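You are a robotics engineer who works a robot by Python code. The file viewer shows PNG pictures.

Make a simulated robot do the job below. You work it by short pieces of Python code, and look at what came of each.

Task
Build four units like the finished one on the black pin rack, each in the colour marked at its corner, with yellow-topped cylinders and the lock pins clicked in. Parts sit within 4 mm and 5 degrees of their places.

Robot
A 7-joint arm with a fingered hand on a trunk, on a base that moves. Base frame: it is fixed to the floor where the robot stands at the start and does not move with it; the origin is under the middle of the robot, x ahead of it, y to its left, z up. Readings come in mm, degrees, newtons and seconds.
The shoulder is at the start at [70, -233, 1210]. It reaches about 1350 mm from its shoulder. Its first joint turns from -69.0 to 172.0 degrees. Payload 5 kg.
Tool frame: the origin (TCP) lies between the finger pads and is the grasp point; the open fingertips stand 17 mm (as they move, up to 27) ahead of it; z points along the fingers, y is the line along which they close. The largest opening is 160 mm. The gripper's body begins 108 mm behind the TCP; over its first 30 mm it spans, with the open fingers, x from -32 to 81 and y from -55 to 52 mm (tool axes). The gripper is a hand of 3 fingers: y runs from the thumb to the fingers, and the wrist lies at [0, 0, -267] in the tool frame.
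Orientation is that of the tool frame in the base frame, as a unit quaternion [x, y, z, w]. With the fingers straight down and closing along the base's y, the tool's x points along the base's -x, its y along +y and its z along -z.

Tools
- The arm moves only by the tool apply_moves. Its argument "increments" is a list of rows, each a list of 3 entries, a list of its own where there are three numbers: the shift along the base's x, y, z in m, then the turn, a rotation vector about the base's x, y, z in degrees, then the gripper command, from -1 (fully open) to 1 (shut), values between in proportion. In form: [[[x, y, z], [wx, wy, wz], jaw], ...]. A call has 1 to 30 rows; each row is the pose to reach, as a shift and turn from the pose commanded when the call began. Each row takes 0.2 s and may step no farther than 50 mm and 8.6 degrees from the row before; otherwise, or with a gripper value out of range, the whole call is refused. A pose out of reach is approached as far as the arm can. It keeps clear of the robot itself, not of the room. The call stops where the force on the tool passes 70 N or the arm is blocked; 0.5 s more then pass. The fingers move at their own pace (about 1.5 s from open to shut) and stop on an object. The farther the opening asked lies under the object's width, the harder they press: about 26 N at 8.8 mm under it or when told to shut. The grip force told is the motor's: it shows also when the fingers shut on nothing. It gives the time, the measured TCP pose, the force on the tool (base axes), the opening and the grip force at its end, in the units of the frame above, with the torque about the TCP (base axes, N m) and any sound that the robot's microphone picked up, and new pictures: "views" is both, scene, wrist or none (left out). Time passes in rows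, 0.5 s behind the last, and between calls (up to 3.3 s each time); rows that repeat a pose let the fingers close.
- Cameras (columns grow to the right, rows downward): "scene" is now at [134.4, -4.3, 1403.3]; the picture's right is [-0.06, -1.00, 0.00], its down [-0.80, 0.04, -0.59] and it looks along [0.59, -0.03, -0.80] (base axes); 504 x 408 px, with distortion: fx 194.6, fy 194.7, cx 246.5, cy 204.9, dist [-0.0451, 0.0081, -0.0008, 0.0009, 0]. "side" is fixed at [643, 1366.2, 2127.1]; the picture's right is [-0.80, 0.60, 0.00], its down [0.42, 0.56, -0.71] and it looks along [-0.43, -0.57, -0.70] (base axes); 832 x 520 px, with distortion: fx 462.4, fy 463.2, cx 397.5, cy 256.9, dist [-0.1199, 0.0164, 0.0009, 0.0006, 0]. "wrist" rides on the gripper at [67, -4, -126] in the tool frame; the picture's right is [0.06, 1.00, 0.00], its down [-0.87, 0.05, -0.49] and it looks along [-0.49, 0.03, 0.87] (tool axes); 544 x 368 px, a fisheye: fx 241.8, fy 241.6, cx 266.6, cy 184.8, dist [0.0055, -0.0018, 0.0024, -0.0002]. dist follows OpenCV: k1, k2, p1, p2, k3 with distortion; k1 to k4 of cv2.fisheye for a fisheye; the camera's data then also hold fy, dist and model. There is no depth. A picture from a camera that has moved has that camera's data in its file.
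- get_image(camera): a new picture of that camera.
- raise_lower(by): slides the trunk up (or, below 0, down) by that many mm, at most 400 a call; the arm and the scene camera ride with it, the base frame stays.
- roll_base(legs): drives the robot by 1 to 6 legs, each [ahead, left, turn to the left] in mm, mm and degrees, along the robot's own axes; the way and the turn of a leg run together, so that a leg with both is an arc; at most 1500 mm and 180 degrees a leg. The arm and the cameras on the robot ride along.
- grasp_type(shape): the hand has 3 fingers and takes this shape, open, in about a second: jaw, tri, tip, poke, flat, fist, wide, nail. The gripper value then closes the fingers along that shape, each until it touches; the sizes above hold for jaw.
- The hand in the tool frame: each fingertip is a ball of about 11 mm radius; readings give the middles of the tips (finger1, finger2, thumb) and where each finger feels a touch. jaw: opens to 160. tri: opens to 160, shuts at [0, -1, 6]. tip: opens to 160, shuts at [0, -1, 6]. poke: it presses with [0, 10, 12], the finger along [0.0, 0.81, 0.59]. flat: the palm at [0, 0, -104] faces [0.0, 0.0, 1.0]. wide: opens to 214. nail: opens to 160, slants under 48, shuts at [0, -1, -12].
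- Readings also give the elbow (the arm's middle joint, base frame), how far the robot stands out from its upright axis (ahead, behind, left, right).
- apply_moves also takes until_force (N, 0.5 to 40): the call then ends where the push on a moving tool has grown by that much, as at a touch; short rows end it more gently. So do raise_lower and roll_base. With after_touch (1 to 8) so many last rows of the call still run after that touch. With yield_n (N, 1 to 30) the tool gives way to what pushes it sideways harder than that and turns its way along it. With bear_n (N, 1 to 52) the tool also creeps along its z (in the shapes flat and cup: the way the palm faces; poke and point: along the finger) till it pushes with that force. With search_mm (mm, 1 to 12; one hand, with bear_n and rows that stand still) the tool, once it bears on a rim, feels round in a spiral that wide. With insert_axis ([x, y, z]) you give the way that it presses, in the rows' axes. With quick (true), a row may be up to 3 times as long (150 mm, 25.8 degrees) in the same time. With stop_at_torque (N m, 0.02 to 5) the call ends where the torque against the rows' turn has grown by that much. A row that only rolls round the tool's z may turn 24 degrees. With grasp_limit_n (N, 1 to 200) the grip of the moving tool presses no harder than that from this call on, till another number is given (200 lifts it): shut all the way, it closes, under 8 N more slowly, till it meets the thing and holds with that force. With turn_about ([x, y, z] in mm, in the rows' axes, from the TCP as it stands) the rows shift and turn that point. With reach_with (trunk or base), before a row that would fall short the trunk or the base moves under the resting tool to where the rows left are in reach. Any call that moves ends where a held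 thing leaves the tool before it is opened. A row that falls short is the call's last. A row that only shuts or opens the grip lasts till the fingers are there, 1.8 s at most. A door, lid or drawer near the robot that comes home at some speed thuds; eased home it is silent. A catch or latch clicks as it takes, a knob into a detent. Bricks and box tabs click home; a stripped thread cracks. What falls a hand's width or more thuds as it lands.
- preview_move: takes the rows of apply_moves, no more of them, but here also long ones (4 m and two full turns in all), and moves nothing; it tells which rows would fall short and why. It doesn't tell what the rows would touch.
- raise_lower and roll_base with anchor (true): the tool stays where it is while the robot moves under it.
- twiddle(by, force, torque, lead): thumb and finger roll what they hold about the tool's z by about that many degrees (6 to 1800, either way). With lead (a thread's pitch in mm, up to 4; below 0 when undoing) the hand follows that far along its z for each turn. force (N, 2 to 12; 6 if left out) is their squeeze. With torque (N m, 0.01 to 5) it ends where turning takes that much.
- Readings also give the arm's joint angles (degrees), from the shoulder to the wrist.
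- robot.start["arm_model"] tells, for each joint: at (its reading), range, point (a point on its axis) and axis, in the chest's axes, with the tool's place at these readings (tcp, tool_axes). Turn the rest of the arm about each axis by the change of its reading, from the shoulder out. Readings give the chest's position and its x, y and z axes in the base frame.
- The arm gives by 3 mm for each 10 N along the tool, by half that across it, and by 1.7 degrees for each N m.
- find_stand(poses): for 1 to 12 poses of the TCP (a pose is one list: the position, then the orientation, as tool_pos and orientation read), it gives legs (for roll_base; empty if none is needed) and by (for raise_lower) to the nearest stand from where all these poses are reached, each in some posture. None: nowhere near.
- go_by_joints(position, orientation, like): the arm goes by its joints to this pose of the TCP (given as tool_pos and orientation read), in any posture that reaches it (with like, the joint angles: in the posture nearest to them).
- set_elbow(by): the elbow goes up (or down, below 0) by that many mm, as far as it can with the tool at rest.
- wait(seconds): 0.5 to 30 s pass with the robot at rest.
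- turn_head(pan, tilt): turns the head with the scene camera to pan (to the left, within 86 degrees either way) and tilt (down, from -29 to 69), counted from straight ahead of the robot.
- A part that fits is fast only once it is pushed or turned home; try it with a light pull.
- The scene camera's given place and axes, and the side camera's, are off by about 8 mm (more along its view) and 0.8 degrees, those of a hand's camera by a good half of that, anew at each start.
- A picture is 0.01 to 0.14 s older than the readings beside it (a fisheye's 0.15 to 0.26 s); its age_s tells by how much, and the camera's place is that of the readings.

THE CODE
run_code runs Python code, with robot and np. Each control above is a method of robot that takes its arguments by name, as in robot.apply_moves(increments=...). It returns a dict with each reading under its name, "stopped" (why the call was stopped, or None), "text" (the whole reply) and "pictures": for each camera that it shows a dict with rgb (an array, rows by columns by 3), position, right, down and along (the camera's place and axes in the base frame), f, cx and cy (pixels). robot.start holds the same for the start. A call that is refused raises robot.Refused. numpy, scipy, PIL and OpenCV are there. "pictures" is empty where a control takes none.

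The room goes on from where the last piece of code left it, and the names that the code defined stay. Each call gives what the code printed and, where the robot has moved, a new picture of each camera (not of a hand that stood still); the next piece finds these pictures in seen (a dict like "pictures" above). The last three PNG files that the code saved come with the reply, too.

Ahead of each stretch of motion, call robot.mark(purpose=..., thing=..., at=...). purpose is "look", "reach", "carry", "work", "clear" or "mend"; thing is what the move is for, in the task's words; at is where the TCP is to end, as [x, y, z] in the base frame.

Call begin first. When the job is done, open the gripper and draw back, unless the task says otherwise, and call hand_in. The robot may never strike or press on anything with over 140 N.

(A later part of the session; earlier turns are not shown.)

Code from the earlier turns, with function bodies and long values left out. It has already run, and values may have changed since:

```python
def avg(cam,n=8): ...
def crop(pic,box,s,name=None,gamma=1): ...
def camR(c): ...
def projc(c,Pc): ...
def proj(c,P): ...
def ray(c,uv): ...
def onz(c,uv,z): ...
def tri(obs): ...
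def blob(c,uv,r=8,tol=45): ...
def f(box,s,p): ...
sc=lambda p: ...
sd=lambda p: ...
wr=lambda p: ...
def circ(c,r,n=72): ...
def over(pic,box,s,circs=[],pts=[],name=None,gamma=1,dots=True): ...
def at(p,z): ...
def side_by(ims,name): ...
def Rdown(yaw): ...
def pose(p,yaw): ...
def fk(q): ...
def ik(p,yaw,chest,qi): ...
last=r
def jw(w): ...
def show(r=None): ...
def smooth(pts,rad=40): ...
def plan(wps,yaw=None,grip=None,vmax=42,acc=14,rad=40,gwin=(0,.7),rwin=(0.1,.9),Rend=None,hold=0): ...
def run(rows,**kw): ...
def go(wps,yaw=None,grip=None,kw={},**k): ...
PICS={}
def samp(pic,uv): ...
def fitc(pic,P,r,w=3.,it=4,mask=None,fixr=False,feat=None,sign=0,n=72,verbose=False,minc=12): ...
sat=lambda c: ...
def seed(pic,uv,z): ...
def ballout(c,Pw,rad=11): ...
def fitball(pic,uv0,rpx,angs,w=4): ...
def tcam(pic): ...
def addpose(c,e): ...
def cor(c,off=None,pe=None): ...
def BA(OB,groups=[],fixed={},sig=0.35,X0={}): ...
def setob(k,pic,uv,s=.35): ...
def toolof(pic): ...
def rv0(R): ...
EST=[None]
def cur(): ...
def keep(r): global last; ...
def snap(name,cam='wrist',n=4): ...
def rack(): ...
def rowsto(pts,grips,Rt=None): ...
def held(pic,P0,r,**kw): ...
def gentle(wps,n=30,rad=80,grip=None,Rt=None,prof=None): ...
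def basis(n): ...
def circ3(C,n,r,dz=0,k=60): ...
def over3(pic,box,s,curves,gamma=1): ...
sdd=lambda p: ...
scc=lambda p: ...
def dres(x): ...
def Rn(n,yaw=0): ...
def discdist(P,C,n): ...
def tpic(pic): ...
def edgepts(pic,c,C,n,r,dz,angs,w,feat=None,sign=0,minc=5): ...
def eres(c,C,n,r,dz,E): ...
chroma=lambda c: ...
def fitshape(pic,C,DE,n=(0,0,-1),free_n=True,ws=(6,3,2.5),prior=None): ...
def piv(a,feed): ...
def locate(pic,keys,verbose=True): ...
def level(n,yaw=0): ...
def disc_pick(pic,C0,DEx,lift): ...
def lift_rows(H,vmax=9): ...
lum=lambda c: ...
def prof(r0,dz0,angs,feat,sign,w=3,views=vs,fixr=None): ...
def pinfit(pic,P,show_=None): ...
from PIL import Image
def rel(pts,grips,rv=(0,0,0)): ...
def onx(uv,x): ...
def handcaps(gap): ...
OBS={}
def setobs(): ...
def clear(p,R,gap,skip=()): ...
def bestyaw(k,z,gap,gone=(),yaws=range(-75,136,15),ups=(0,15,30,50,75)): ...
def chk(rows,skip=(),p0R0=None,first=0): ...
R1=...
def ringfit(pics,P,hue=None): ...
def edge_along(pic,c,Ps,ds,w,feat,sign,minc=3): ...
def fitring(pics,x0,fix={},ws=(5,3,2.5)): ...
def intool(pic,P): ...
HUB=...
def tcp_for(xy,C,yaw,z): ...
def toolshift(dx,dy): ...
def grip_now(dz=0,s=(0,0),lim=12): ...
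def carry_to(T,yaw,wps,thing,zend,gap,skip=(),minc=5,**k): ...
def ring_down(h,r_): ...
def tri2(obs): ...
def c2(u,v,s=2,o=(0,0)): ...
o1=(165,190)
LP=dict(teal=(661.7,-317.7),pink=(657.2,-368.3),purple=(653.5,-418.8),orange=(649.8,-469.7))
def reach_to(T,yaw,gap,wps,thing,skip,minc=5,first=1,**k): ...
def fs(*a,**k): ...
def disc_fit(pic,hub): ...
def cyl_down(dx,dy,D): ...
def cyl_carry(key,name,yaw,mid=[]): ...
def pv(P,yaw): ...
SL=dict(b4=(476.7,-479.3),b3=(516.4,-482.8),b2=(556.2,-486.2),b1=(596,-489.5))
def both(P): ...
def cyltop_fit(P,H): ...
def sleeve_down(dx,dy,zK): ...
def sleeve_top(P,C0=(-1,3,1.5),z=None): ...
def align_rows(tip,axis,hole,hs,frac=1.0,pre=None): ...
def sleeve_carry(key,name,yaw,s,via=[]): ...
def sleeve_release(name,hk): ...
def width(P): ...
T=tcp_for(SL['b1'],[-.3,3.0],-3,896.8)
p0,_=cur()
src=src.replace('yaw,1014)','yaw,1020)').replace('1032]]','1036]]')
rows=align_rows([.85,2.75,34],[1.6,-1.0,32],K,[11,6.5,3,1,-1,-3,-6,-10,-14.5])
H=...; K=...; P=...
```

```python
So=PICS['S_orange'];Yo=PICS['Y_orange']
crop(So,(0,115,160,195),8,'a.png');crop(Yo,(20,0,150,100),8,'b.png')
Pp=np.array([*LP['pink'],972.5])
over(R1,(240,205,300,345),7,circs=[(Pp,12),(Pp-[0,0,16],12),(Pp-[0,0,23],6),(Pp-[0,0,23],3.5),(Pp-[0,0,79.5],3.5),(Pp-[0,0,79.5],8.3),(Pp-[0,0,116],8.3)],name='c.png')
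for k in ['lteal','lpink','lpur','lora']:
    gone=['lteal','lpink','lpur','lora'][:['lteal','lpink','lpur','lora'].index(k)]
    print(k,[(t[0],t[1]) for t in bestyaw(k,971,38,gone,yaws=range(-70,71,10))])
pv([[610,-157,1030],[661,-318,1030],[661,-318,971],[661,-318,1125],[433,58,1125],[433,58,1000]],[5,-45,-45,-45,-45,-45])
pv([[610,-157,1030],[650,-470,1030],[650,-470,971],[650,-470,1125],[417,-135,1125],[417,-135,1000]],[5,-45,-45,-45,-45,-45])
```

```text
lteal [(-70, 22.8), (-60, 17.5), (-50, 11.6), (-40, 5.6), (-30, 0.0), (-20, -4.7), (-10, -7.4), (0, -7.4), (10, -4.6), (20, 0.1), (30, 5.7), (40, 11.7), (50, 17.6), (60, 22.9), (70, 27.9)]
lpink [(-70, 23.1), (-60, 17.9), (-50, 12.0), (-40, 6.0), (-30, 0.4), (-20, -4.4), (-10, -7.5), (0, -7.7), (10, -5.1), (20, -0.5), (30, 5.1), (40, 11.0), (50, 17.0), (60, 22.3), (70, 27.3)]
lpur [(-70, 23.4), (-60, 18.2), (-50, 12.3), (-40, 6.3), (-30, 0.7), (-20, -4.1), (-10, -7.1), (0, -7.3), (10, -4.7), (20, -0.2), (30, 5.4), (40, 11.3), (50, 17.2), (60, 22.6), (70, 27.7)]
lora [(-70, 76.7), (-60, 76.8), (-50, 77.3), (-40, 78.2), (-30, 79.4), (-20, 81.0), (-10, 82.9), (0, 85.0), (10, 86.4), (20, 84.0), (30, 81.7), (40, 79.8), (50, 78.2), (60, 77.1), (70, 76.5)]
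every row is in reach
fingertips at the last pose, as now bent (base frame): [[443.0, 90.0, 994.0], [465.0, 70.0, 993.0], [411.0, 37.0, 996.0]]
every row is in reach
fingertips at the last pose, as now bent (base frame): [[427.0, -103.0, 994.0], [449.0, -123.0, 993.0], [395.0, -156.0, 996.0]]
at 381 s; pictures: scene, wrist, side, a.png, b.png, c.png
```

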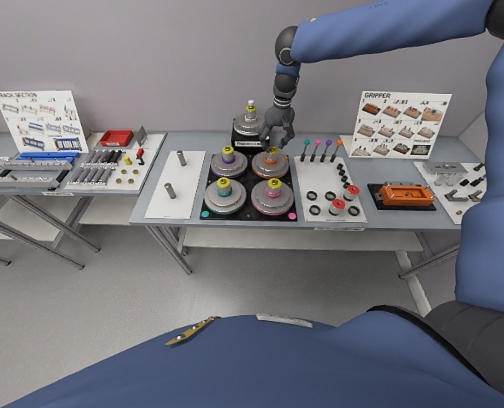

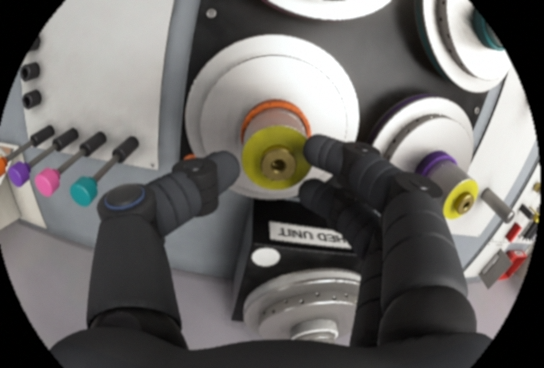

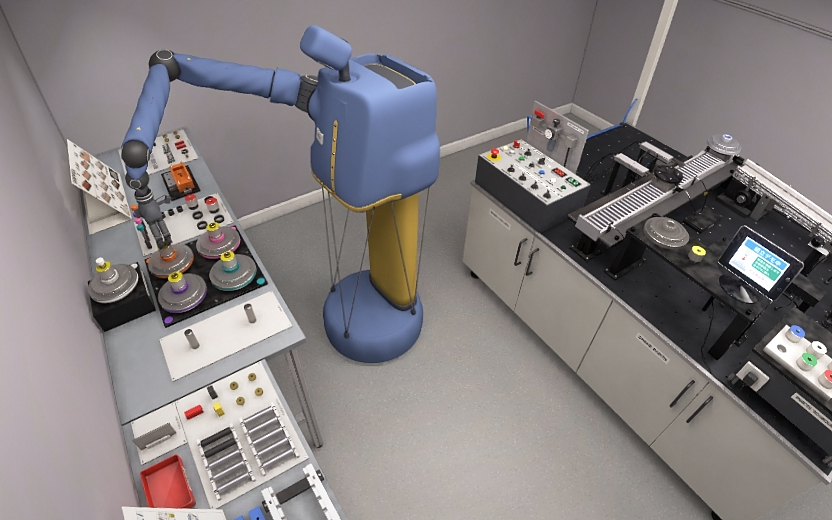

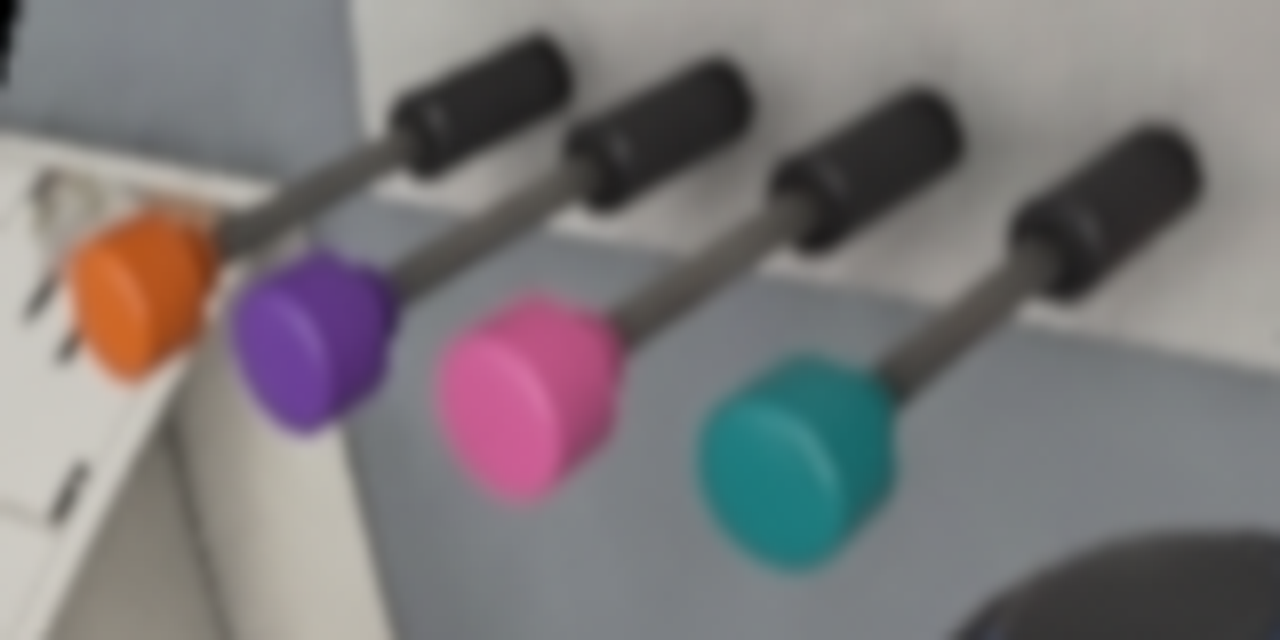

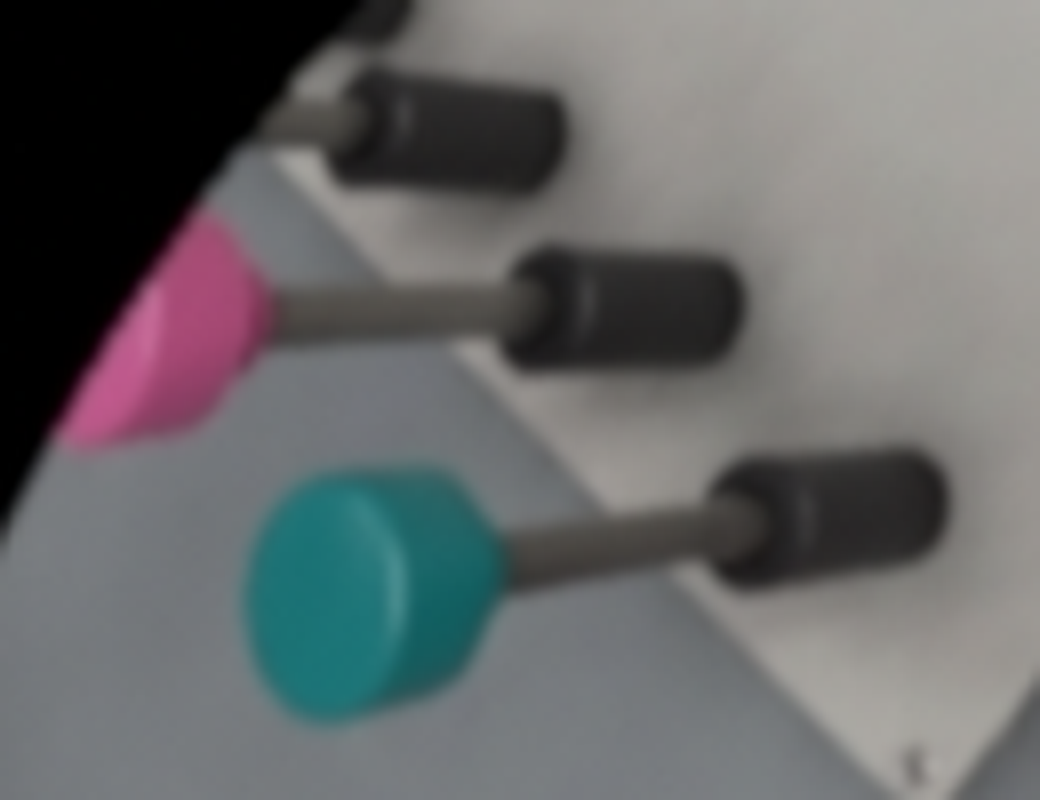

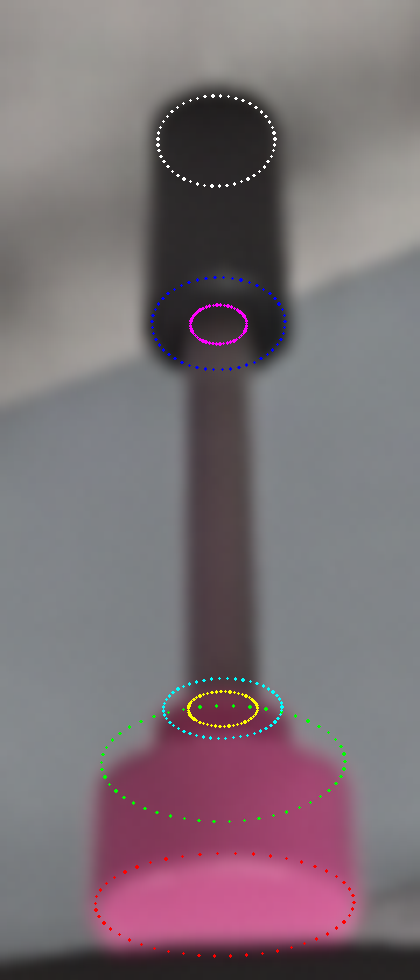

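```python
Tt=tri2([(So,c2(772,487,8,(0,115))),(Yo,c2(325,598,8,(20,0))),(R1,c2(908,619,5,o1))]);print(Tt)
for z in (Tt[0][2],):
    print(onz(cor(So),[c2(u,v,8,(0,115)) for u,v in [(772,487),(495,420),(282,365),(108,310)]],z))
print(tri2([(So,c2(1045,250,8,(0,115))),(Yo,c2(742,525,8,(20,0))),(R1,c2(802,198,5,o1))]))
zt=972.3
LP['teal']=(661.5,-318.0)
T=tcp_for(LP['teal'],[-.3,3],-50,zt-1.0)
p0,_=cur()
reach_to(T,-50,40,[[p0[0],p0[1],1025],[T[0],T[1],1025]],'teal lock pin',['lteal'],rwin=(.1,.75),gwin=(.2,.7),rad=25,acc=8,hold=2,minc=5,first=1)
P=snap('L1',n=8);crop(P,(0,0,544,368),2,'a.png');crop(P,(220,90,330,220),8,'b.png')
```

```text
(array([ 662.1, -318.9,  973.2]), [1.5, 0.9, 0.9])
[[ 662.2 -320.8  973.2]
 [ 658.6 -372.4  973.2]
 [ 654.9 -422.1  973.2]
 [ 649.6 -472.1  973.2]]
(array([ 660.7, -318.4,  896.9]), [2.2, 1.9, 2.2])
18 (7.8, 'hO', 1)
stop: None | pos [659.3, -319.4, 971.7] rot [-0.24, 0.24, -49.69] F [0.3, 1.0, -0.8] T [-0.03, 0.01, -0.02] gap 39.9 gf 0.1 
   tips [[15.0, 30.2, 5.6], [-15.0, 31.4, 6.3], [0.2, -32.3, 5.0]] q [111.2, 36.4, -124.2, 86.6, -70.0, 17.7, 98.3]
   > mean force: [0.25, -0.2, 0.26]
   > joints allow a turn about the tool's z of: [80.0, -280.0]
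   > stops so far: 1, the hardest at 74 N
L1 tool by camera [ 658.9 -319.1  973.3] [-0.26, 0.06, -49.74]
at 385 s; pictures: scene, wrist, side, a.png, b.png
```

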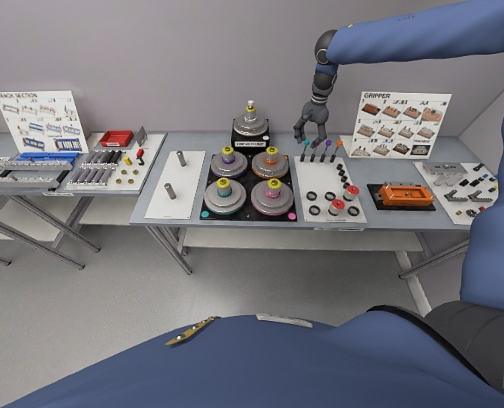

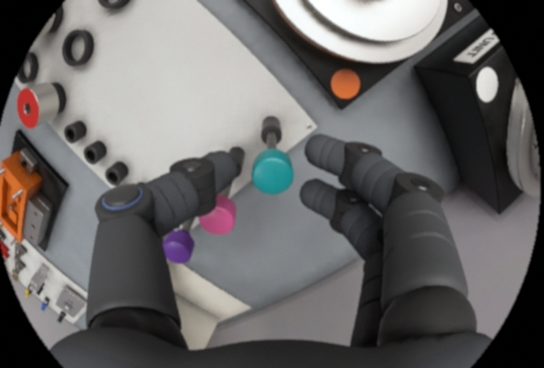

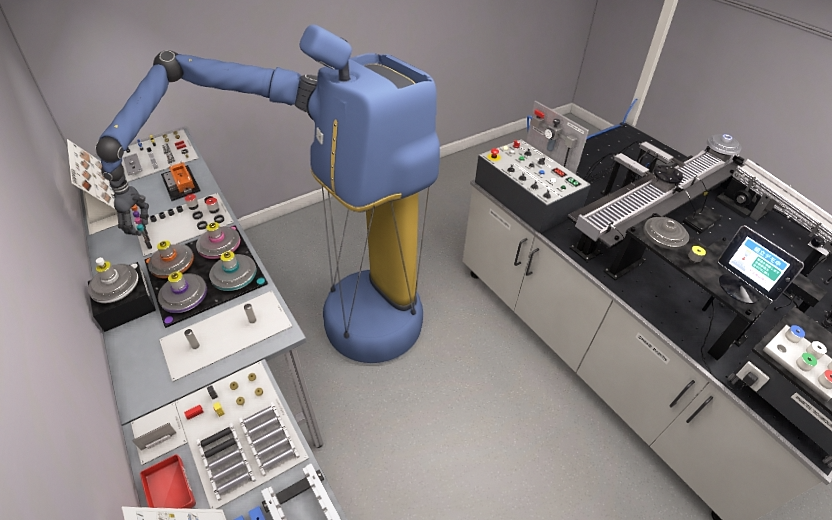

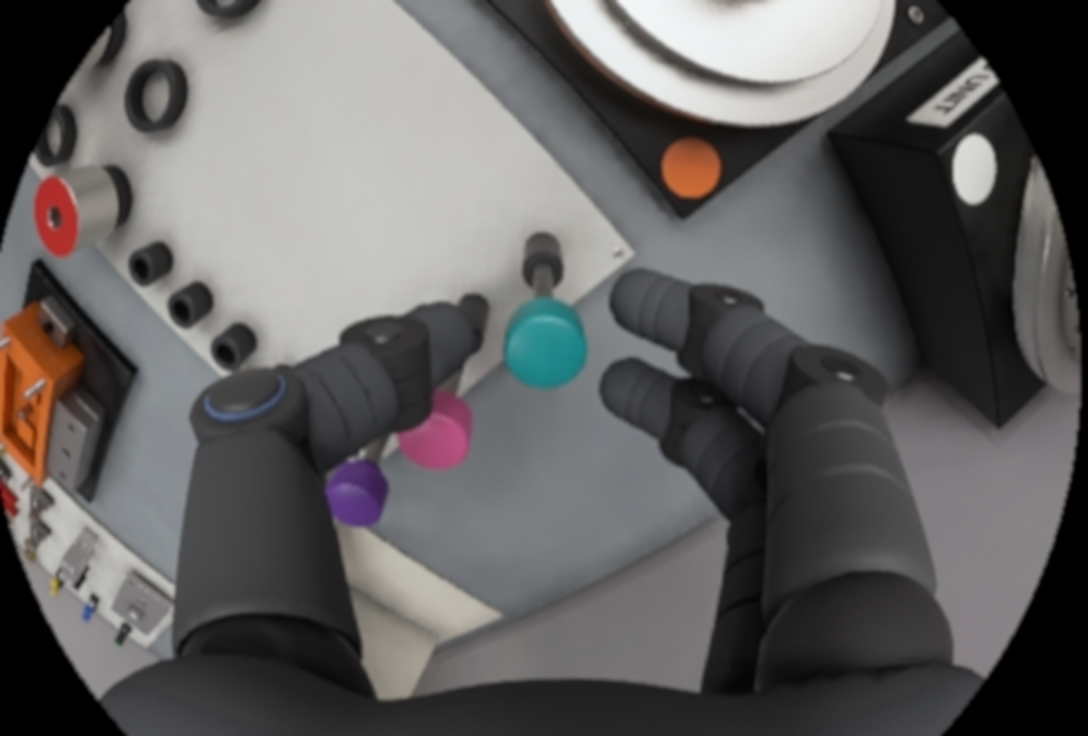

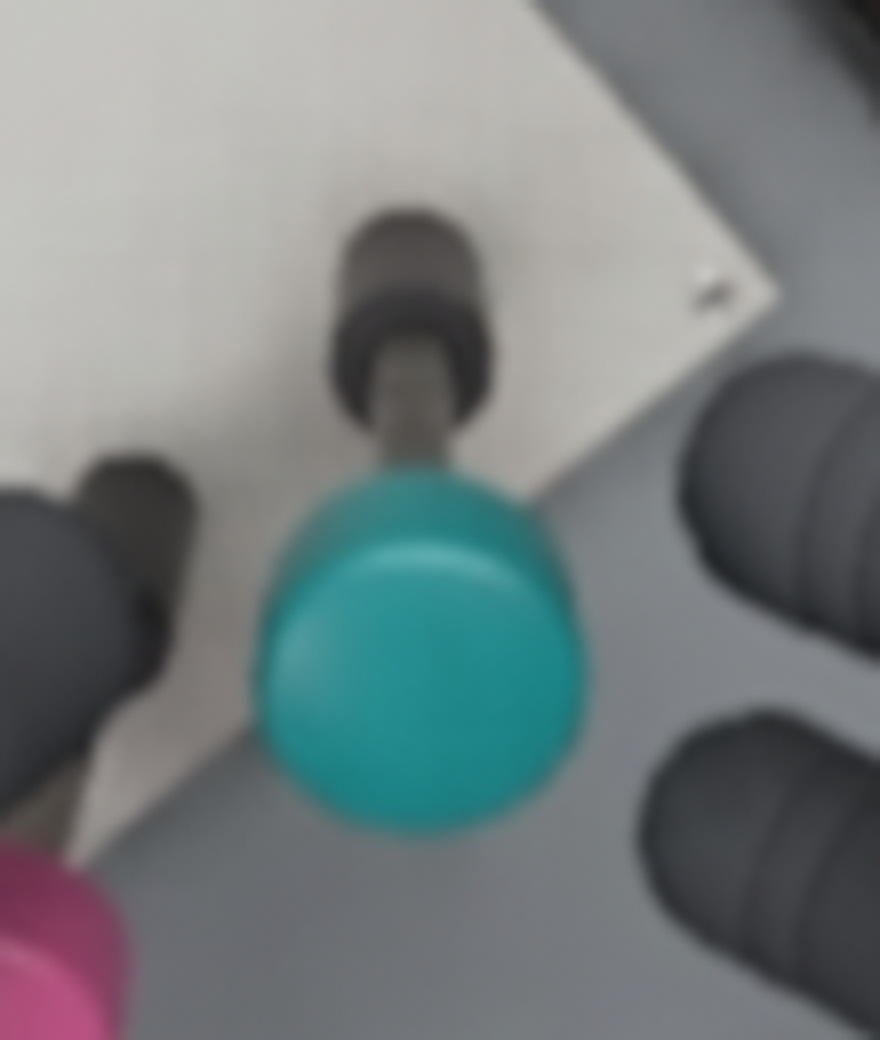

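```python
L1=P
print(tri2([(L1,c2(420,688,8,(220,90))),(So,c2(772,487,8,(0,115))),(Yo,c2(325,598,8,(20,0))),(R1,c2(908,619,5,o1))]))
print('holder top',tri2([(L1,c2(412,366,8,(220,90))),(So,c2(1045,250,8,(0,115))),(Yo,c2(742,525,8,(20,0))),(R1,c2(802,198,5,o1))]))
HE=[['far',12.3,0,np.r_[np.arange(85,181,4.),-np.arange(85,180,4.)],sat,-1],['near',12.3,-12,np.arange(-60,61,4.),sat,-1]]
C,n=fs(L1,[-1,1,0],HE,free_n=False,ws=(4,2.5,2))
t=tpic(L1);ct_=cor(t)
for z in (-2,-1,0,1,2): print(z,onz(ct_,[c2(420,688,8,(220,90))],z),onz(ct_,[c2(412,366,8,(220,90))],z+78))
over(t,(240,105,310,200),10,circs=[(C,12.3),(C+[0,0,12],12.3),(C+[0,0,78],3.7),(C+[0,0,78],9),(C+[0,0,116],9)],name='a.png')
```

```text
(array([ 661. , -318.6,  973.8]), [1.3, 1.3, 1.4, 0.9])
holder top (array([ 660. , -318.2,  897.6]), [0.7, 1.9, 2.2, 2.2])
  C [-0.23, 0.75, -1.09] tilt [0.0, 0.0] med 0.08 [48, 31]
-2 [ 0.2  0.7 -2. ] [ 0.2  1.1 76. ]
-1 [-0.3  0.7 -1. ] [-0.1  1.2 77. ]
0 [-0.8  0.8  0. ] [-0.4  1.2 78. ]
1 [-1.3  0.8  1. ] [-0.8  1.2 79. ]
2 [-1.8  0.9  2. ] [-1.1  1.3 80. ]
at 385 s; pictures: a.png
```

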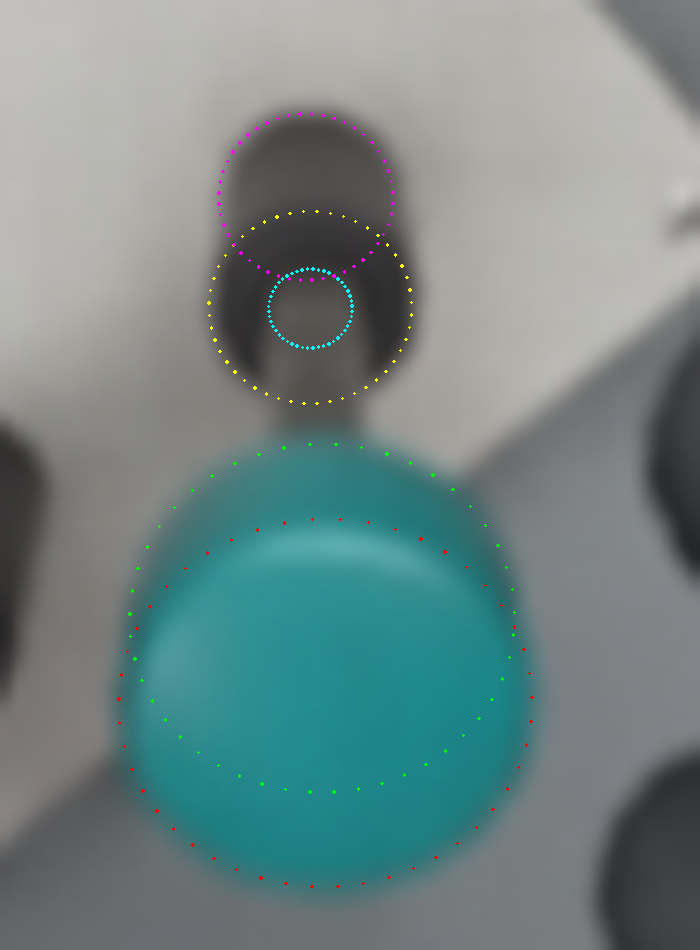

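```python
def pin_carry(name,key,yaw,s,via=[],zh=1104,zc=1116):
    e=both(PICS[list(PICS)[-1]])
    if np.linalg.norm(s)>.8: run(rel([s],jw(32)));e=(e[0]+s,e[1])
    run(rel([[0,0,0]],1),grasp_limit_n=200);assert 9<last['finger_gap']<26,last['finger_gap']
    EST[0]=e;OBS[key]=[(*LP[name],9,855,896)]
    p0,_=cur();T=tcp_for(HUB[name],[0,2.8],yaw,zh)
    carry_to(T,yaw,[[p0[0],p0[1],zc]]+via+[[T[0],T[1],zc+4]],name+' lock pin',1000,18,hold=2,acc=7,rad=40,minc=2.5,vmax=36)
    P=snap('L_'+name,n=12);crop(P,(0,0,544,368),2,'a.png');crop(P,(240,90,310,200),10,'b.png',gamma=.8)
    H=disc_fit(P,HUB[name]);return P,H
P,H=pin_carry('teal','lteal',-42,toolshift(0,-2.1))
```

```text
stop: None | pos [657.7, -319.7, 971.8] rot [-0.24, 0.24, -49.69] F [0.1, 0.6, 0.3] T [-0.01, -0.01, -0.01] gap 34.7 gf 3.2 
   tips [[15.1, 26.3, 6.4], [-14.6, 29.2, 5.9], [0.1, -27.8, 5.0]] q [111.2, 36.6, -124.2, 86.9, -70.0, 17.6, 98.4]
   > joints allow a turn about the tool's z of: [80.0, -280.0]
   > stops so far: 1, the hardest at 74 N
stop: None | pos [658.0, -319.7, 971.9] rot [-0.24, 0.24, -49.69] F [0.1, 0.5, -0.7] T [0.03, 0.01, 0.0] gap 13.8 gf 18.0 
   tips [[15.2, 17.0, 5.6], [-14.3, 18.4, 5.5], [0.0, -17.2, 3.6]] q [111.2, 36.6, -124.1, 86.9, -70.0, 17.6, 98.4]
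   > mean force: [-0.06, -0.03, 0.11]
   > touch: [[9.6, 11.5, 6.3], [-9.8, 13.1, 6.1], [-0.1, -7.5, 4.9]]
   > joints allow a turn about the tool's z of: [80.0, -280.0]
   > stops so far: 1, the hardest at 74 N
24 (12.8, 'lpink', 0)
stop: None | pos [429.9, 54.7, 1103.2] rot [-0.23, 0.23, -42.2] F [0.4, 0.0, -1.3] T [0.0, 0.01, -0.03] gap 13.7 gf 26.3 
   tips [[15.7, 16.2, 6.0], [-14.3, 18.4, 5.5], [-0.4, -16.5, 4.1]] q [121.9, 15.6, -110.2, 112.9, -68.0, 24.2, 139.0]
   > mean force: [0.13, -0.34, -0.59]
   > touch: [[8.8, 11.1, 5.6], [-10.1, 12.9, 5.8], [0.7, -8.2, 4.8]]
   > joints allow a turn about the tool's z of: [30.0, -320.0]
   > stops so far: 1, the hardest at 74 N
L_teal tool by camera [ 428.7   57.4 1103.8] [-0.17, 0.42, -42.32]
  hub in tool [-0.58, 4.5, 165.75] expected [-3.5, 3.89, 168.48] med 0.07 [89]
at 392 s; pictures: scene, wrist, side, a.png, b.png
```

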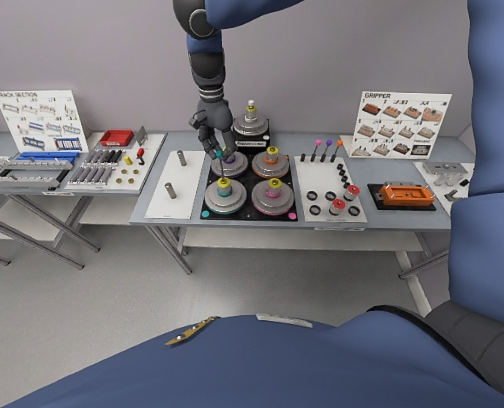

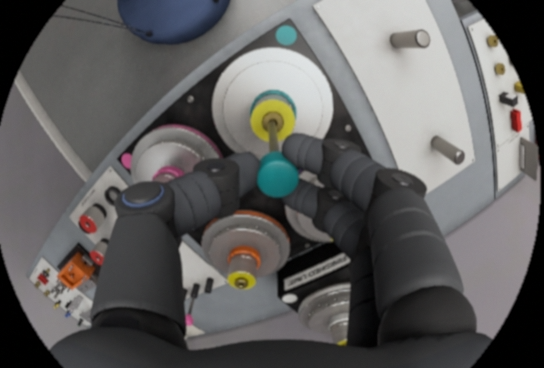

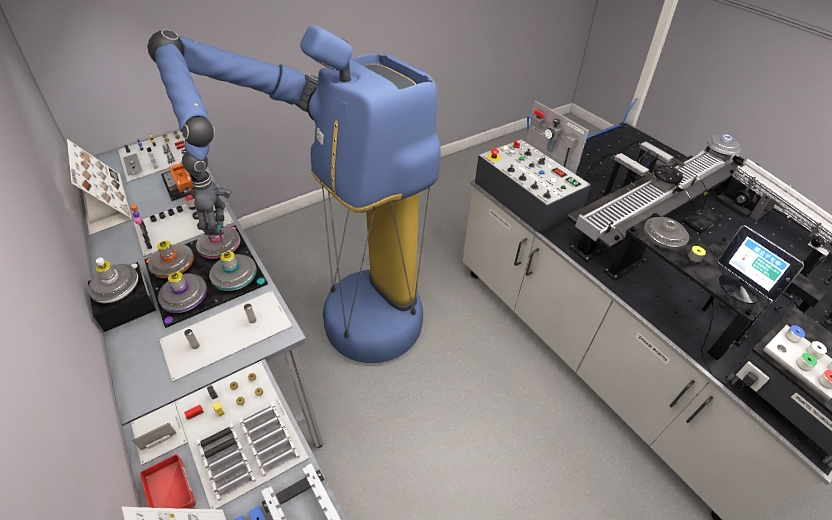

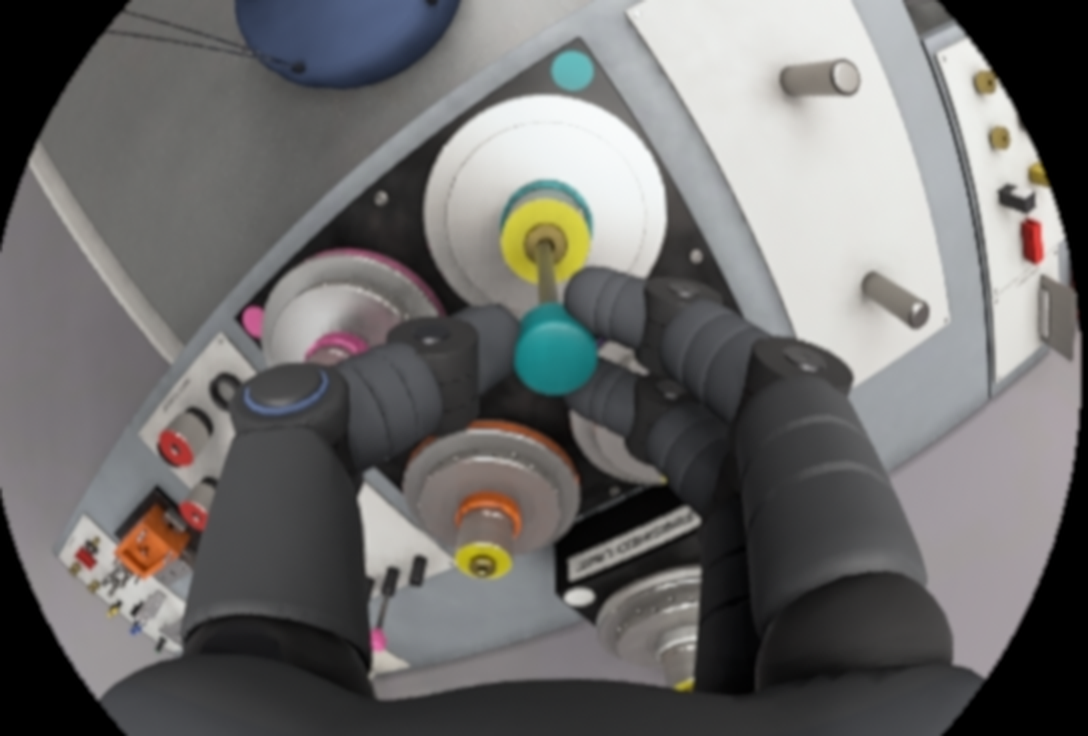

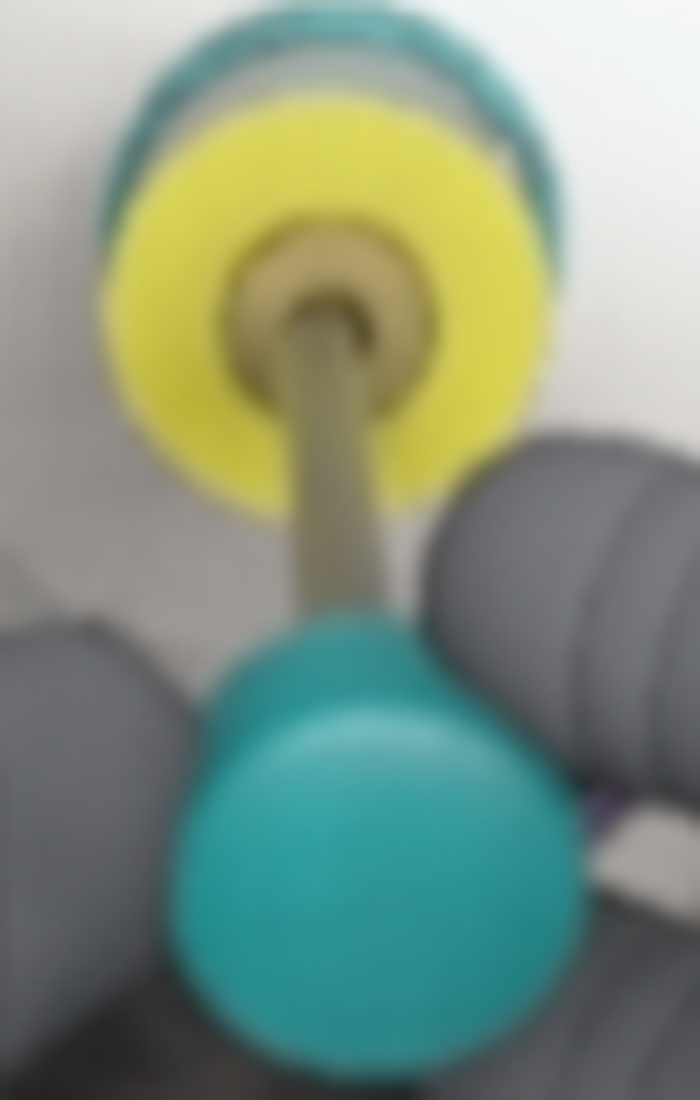

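```python
def unit_fit(P,H):
    p,R=toolof(P);n=R.inv().apply([0,0,1.]);n=n/-n[2]
    a=np.r_[np.arange(-160,161,4.)]
    K,nn,m,c=fitshape(P,H+n*35,[['out',24.05,0,a,sat,-1]],n=n,free_n=False,ws=(4,3,2.5),prior=(H[2]-35,3))
    S_,nn,m2,c=fitshape(P,K+n*6,[['out',11.7,0,np.arange(-140,141,6.),lum,1]],n=n,free_n=False,ws=(2,2,2),prior=(K[2]-6,3))
    print('  cyl',np.round(K,2).tolist(),round(m,2),'flange',np.round(S_,2).tolist(),round(m2,2));return K,S_,n
K,S_,n=unit_fit(P,H);hole=S_+n*2
HE=[['far',12.3,0,np.r_[np.arange(95,181,4.),-np.arange(85,180,4.)],sat,-1],['near',12.3,-12,np.arange(-25,40,4.),sat,-1]]
C,_=fs(P,[-1,3.5,-1],HE,free_n=False,ws=(4,2.5,2))
t=tpic(P)
a=over(t,(257,108,289,156),20,circs=[(hole,4.4),(hole,11.5),(C+[0,0,110],3.7),(C+[0,0,60],3.7)],gamma=1.2);b=crop(P,(257,108,289,156),20,gamma=1.2)
im=Image.new('RGB',(a.width*2,a.height));im.paste(a,(0,0));im.paste(b,(a.width,0));im.save('a.png')
S=snap('S8','scene',16);u,v=proj(cor(S),[[432,57,1030]])[0];a=crop(S,(int(u)-16,int(v)-26,int(u)+16,int(v)+24),18,gamma=.8);print(int(u)-16,int(v)-26,proj(cor(S),[[432,57,979],[432,57,989],[432,57,1104]]))
D=snap('D8','side',16);u,v=proj(cor(D),[[432,57,1030]])[0];b=crop(D,(int(u)-16,int(v)-26,int(u)+16,int(v)+24),18,gamma=.8);print(int(u)-16,int(v)-26,proj(cor(D),[[432,57,979],[432,57,989],[432,57,1104]]))
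im=Image.new('RGB',(a.width*2,a.height));im.paste(a,(0,0));im.paste(b,(a.width,0));im.save('b.png')
```

```text
cyl [-0.4, 3.3, 130.73] 0.07 flange [1.05, 3.17, 124.72] 0.16
  C [-0.69, 3.69, -3.9] tilt [0.0, 0.0] med 0.1 [46, 17]
206 144 [[223.9 180. ]
 [223.6 178.2]
 [219.9 153.4]]
206 217 [[226.4 253.5]
 [225.6 251.5]
 [217.2 227.4]]
at 392 s; pictures: a.png, b.png
```

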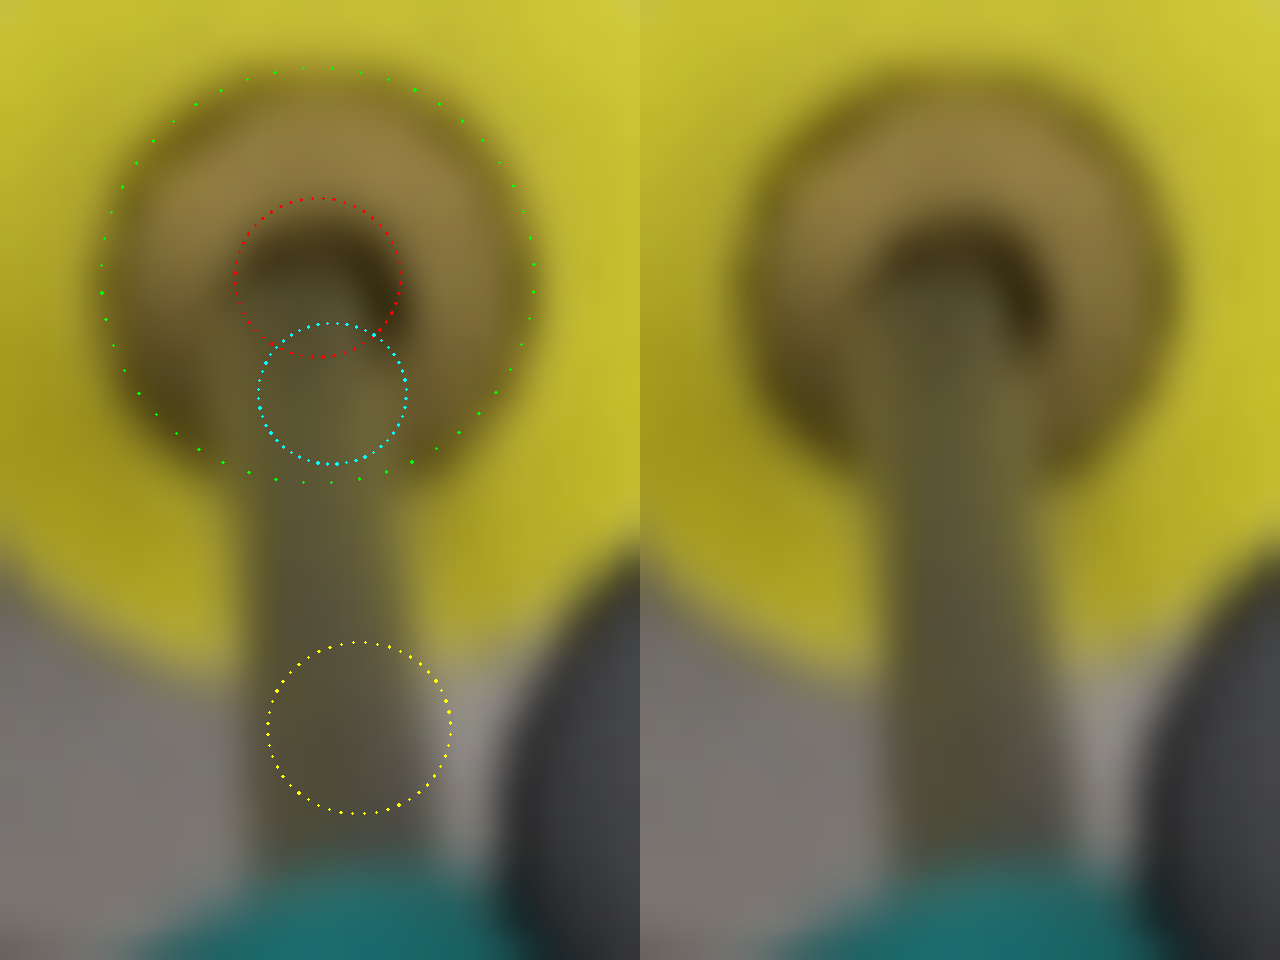

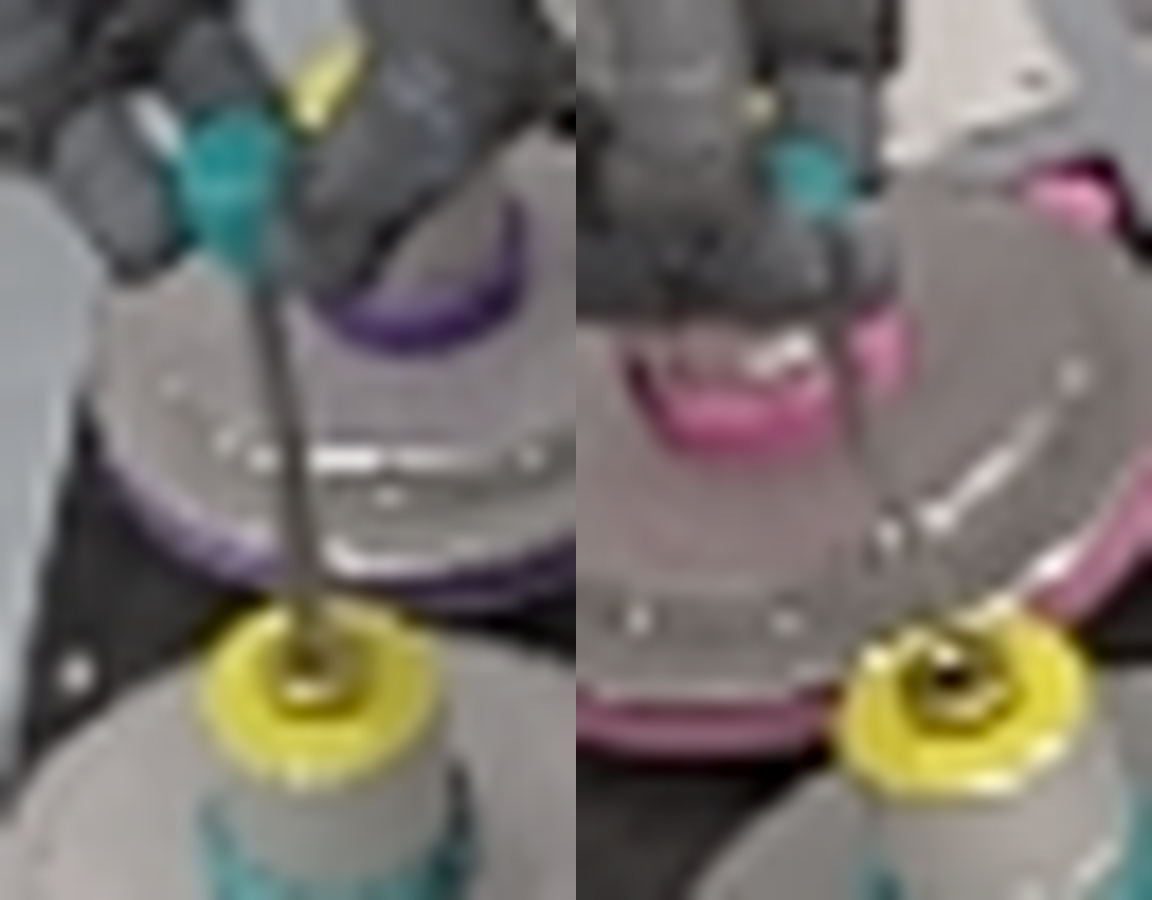

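```python
rows=align_rows([1.8,2.5,108.5],[2.5,-1.2,112.4],[-.1,3.35,122.7],[12,8,5,3,1.5,0,-1.5,-3,-5,-8,-13,-20,-30,-42,-54,-62])
run(rows,until_force=4)
P=snap('L_teal2',n=8);crop(P,(230,90,320,200),9,'a.png',gamma=.8)
H=disc_fit(P,HUB['teal']);K,S_,n=unit_fit(P,H);C,_=fs(P,[-1,3.5,-3],HE,free_n=False,ws=(4,2.5,2))
```

```text
turn [-0.4 -1.8 -0. ] shift [ -1.5   0.1 -14.2]
stop: None | pos [428.8, 56.4, 1028.7] rot [0.59, -1.41, -42.3] F [-1.5, 0.6, -0.6] T [-0.04, 0.08, -0.01] gap 13.5 gf 18.0 
   tips [[15.7, 16.2, 6.0], [-14.3, 18.4, 5.5], [-0.6, -17.1, 4.6]] q [117.1, 14.5, -113.3, 114.6, -65.1, 15.6, 141.0]
   > touch: [[9.7, 11.4, 6.8], [-10.1, 12.7, 6.1], [-0.3, -8.3, 5.3]]
   > joints allow a turn about the tool's z of: [30.0, -320.0]
   > stops so far: 1, the hardest at 74 N
L_teal2 tool by camera [ 428.1   57.2 1028.5] [0.58, -1.45, -42.34]
  hub in tool [2.1, 1.89, 91.13] expected [-1.02, 1.89, 93.3] med 0.05 [89]
  cyl [1.23, 1.54, 56.11] 0.11 flange [2.47, 1.6, 50.12] 0.31
  C [-0.61, 3.56, -3.9] tilt [0.0, 0.0] med 0.12 [46, 17]
at 397 s; pictures: scene, wrist, side, a.png
```

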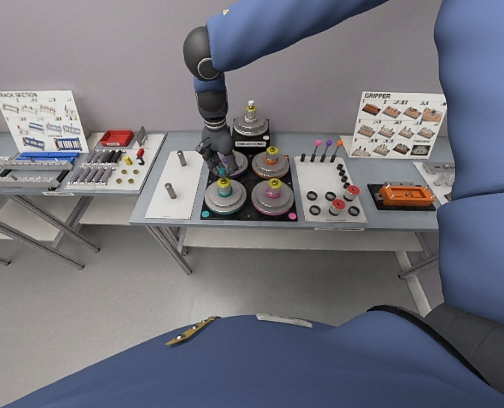

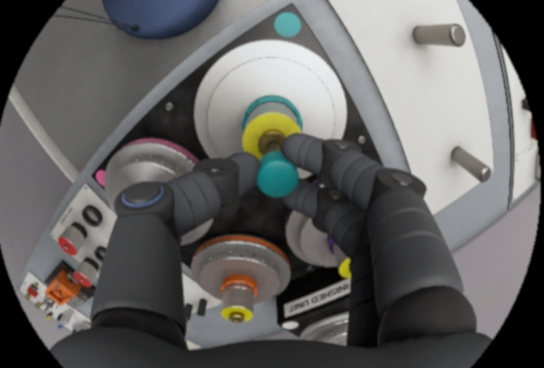

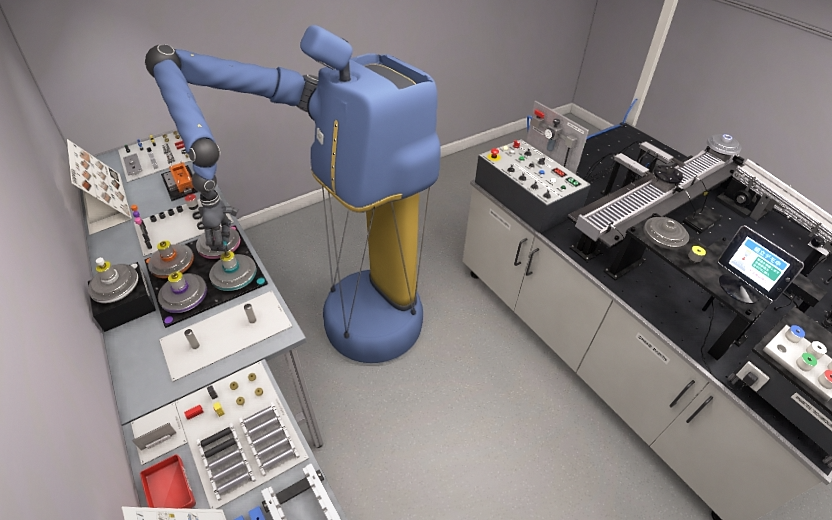

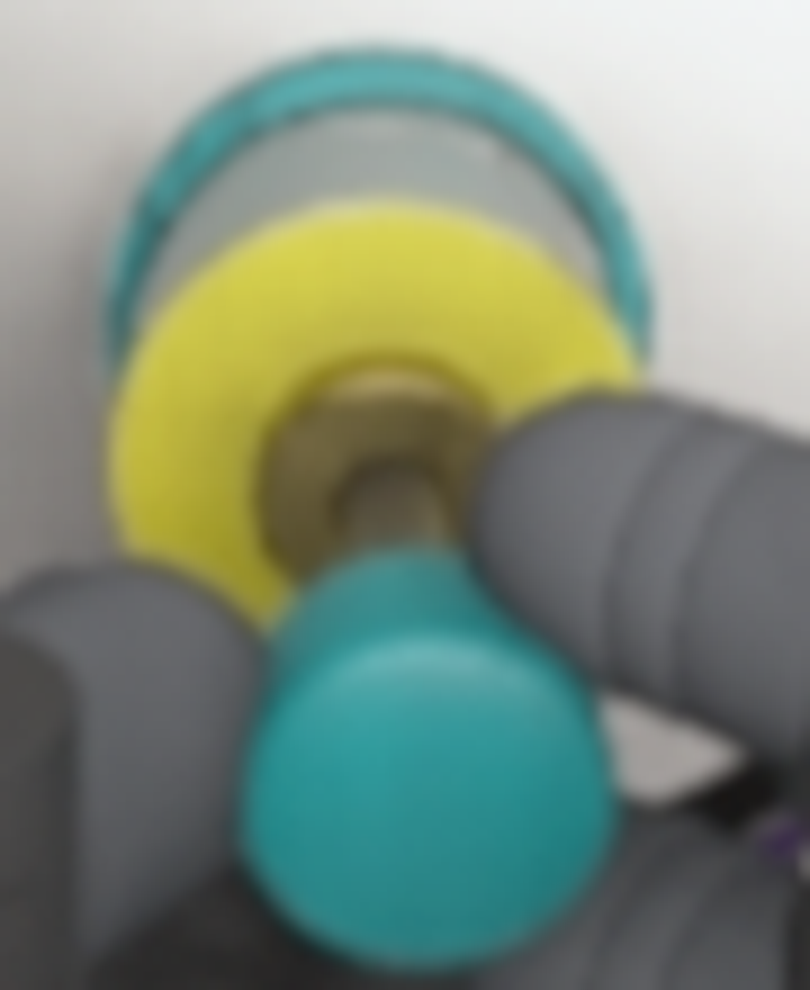

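```python
robot.mark(purpose='work',thing='teal lock pin',at=[428,56,998])
s=toolshift(.3,-1.0)
run(rel([s+[0,0,z] for z in [-2,-5,-7.5,-10,-12.5,-15,-18,-21,-24,-27,-30,-33,-35]],1),until_force=12)
P=snap('L_teal3',n=8);crop(P,(230,90,320,200),9,'a.png',gamma=.8)
H=disc_fit(P,HUB['teal']);C,_=fs(P,[-1,3.5,-3],HE,free_n=False,ws=(4,2.5,2));print('head top over hub',H[2]-C[2])
```

```text
stop: None | pos [429.3, 55.4, 996.2] rot [0.59, -1.52, -42.2] F [-0.2, 0.4, 7.8] T [0.01, -0.04, 0.0] gap 13.8 gf 25.6 
   tips [[15.7, 16.2, 6.0], [-14.8, 17.5, 4.7], [0.0, -15.5, 4.5]] q [114.9, 13.9, -114.8, 114.6, -63.9, 12.8, 141.3]
   > touch: [[8.8, 10.5, 6.4], [-9.9, 12.5, 6.5], [-0.5, -8.1, 4.9]]
   > joints allow a turn about the tool's z of: [30.0, -320.0]
   > heard: snap
   > stops so far: 1, the hardest at 74 N
L_teal3 tool by camera [425.8  57.7 995.2] [0.66, -1.42, -42.29]
  hub in tool [0.56, 2.8, 61.03] expected [-3.76, 3.57, 60.11] med 0.07 [89]
  C [-0.74, 3.84, -3.68] tilt [0.0, -0.0] med 0.09 [46, 15]
head top over hub 64.70917128913561
at 400 s; pictures: scene, wrist, side, a.png
```

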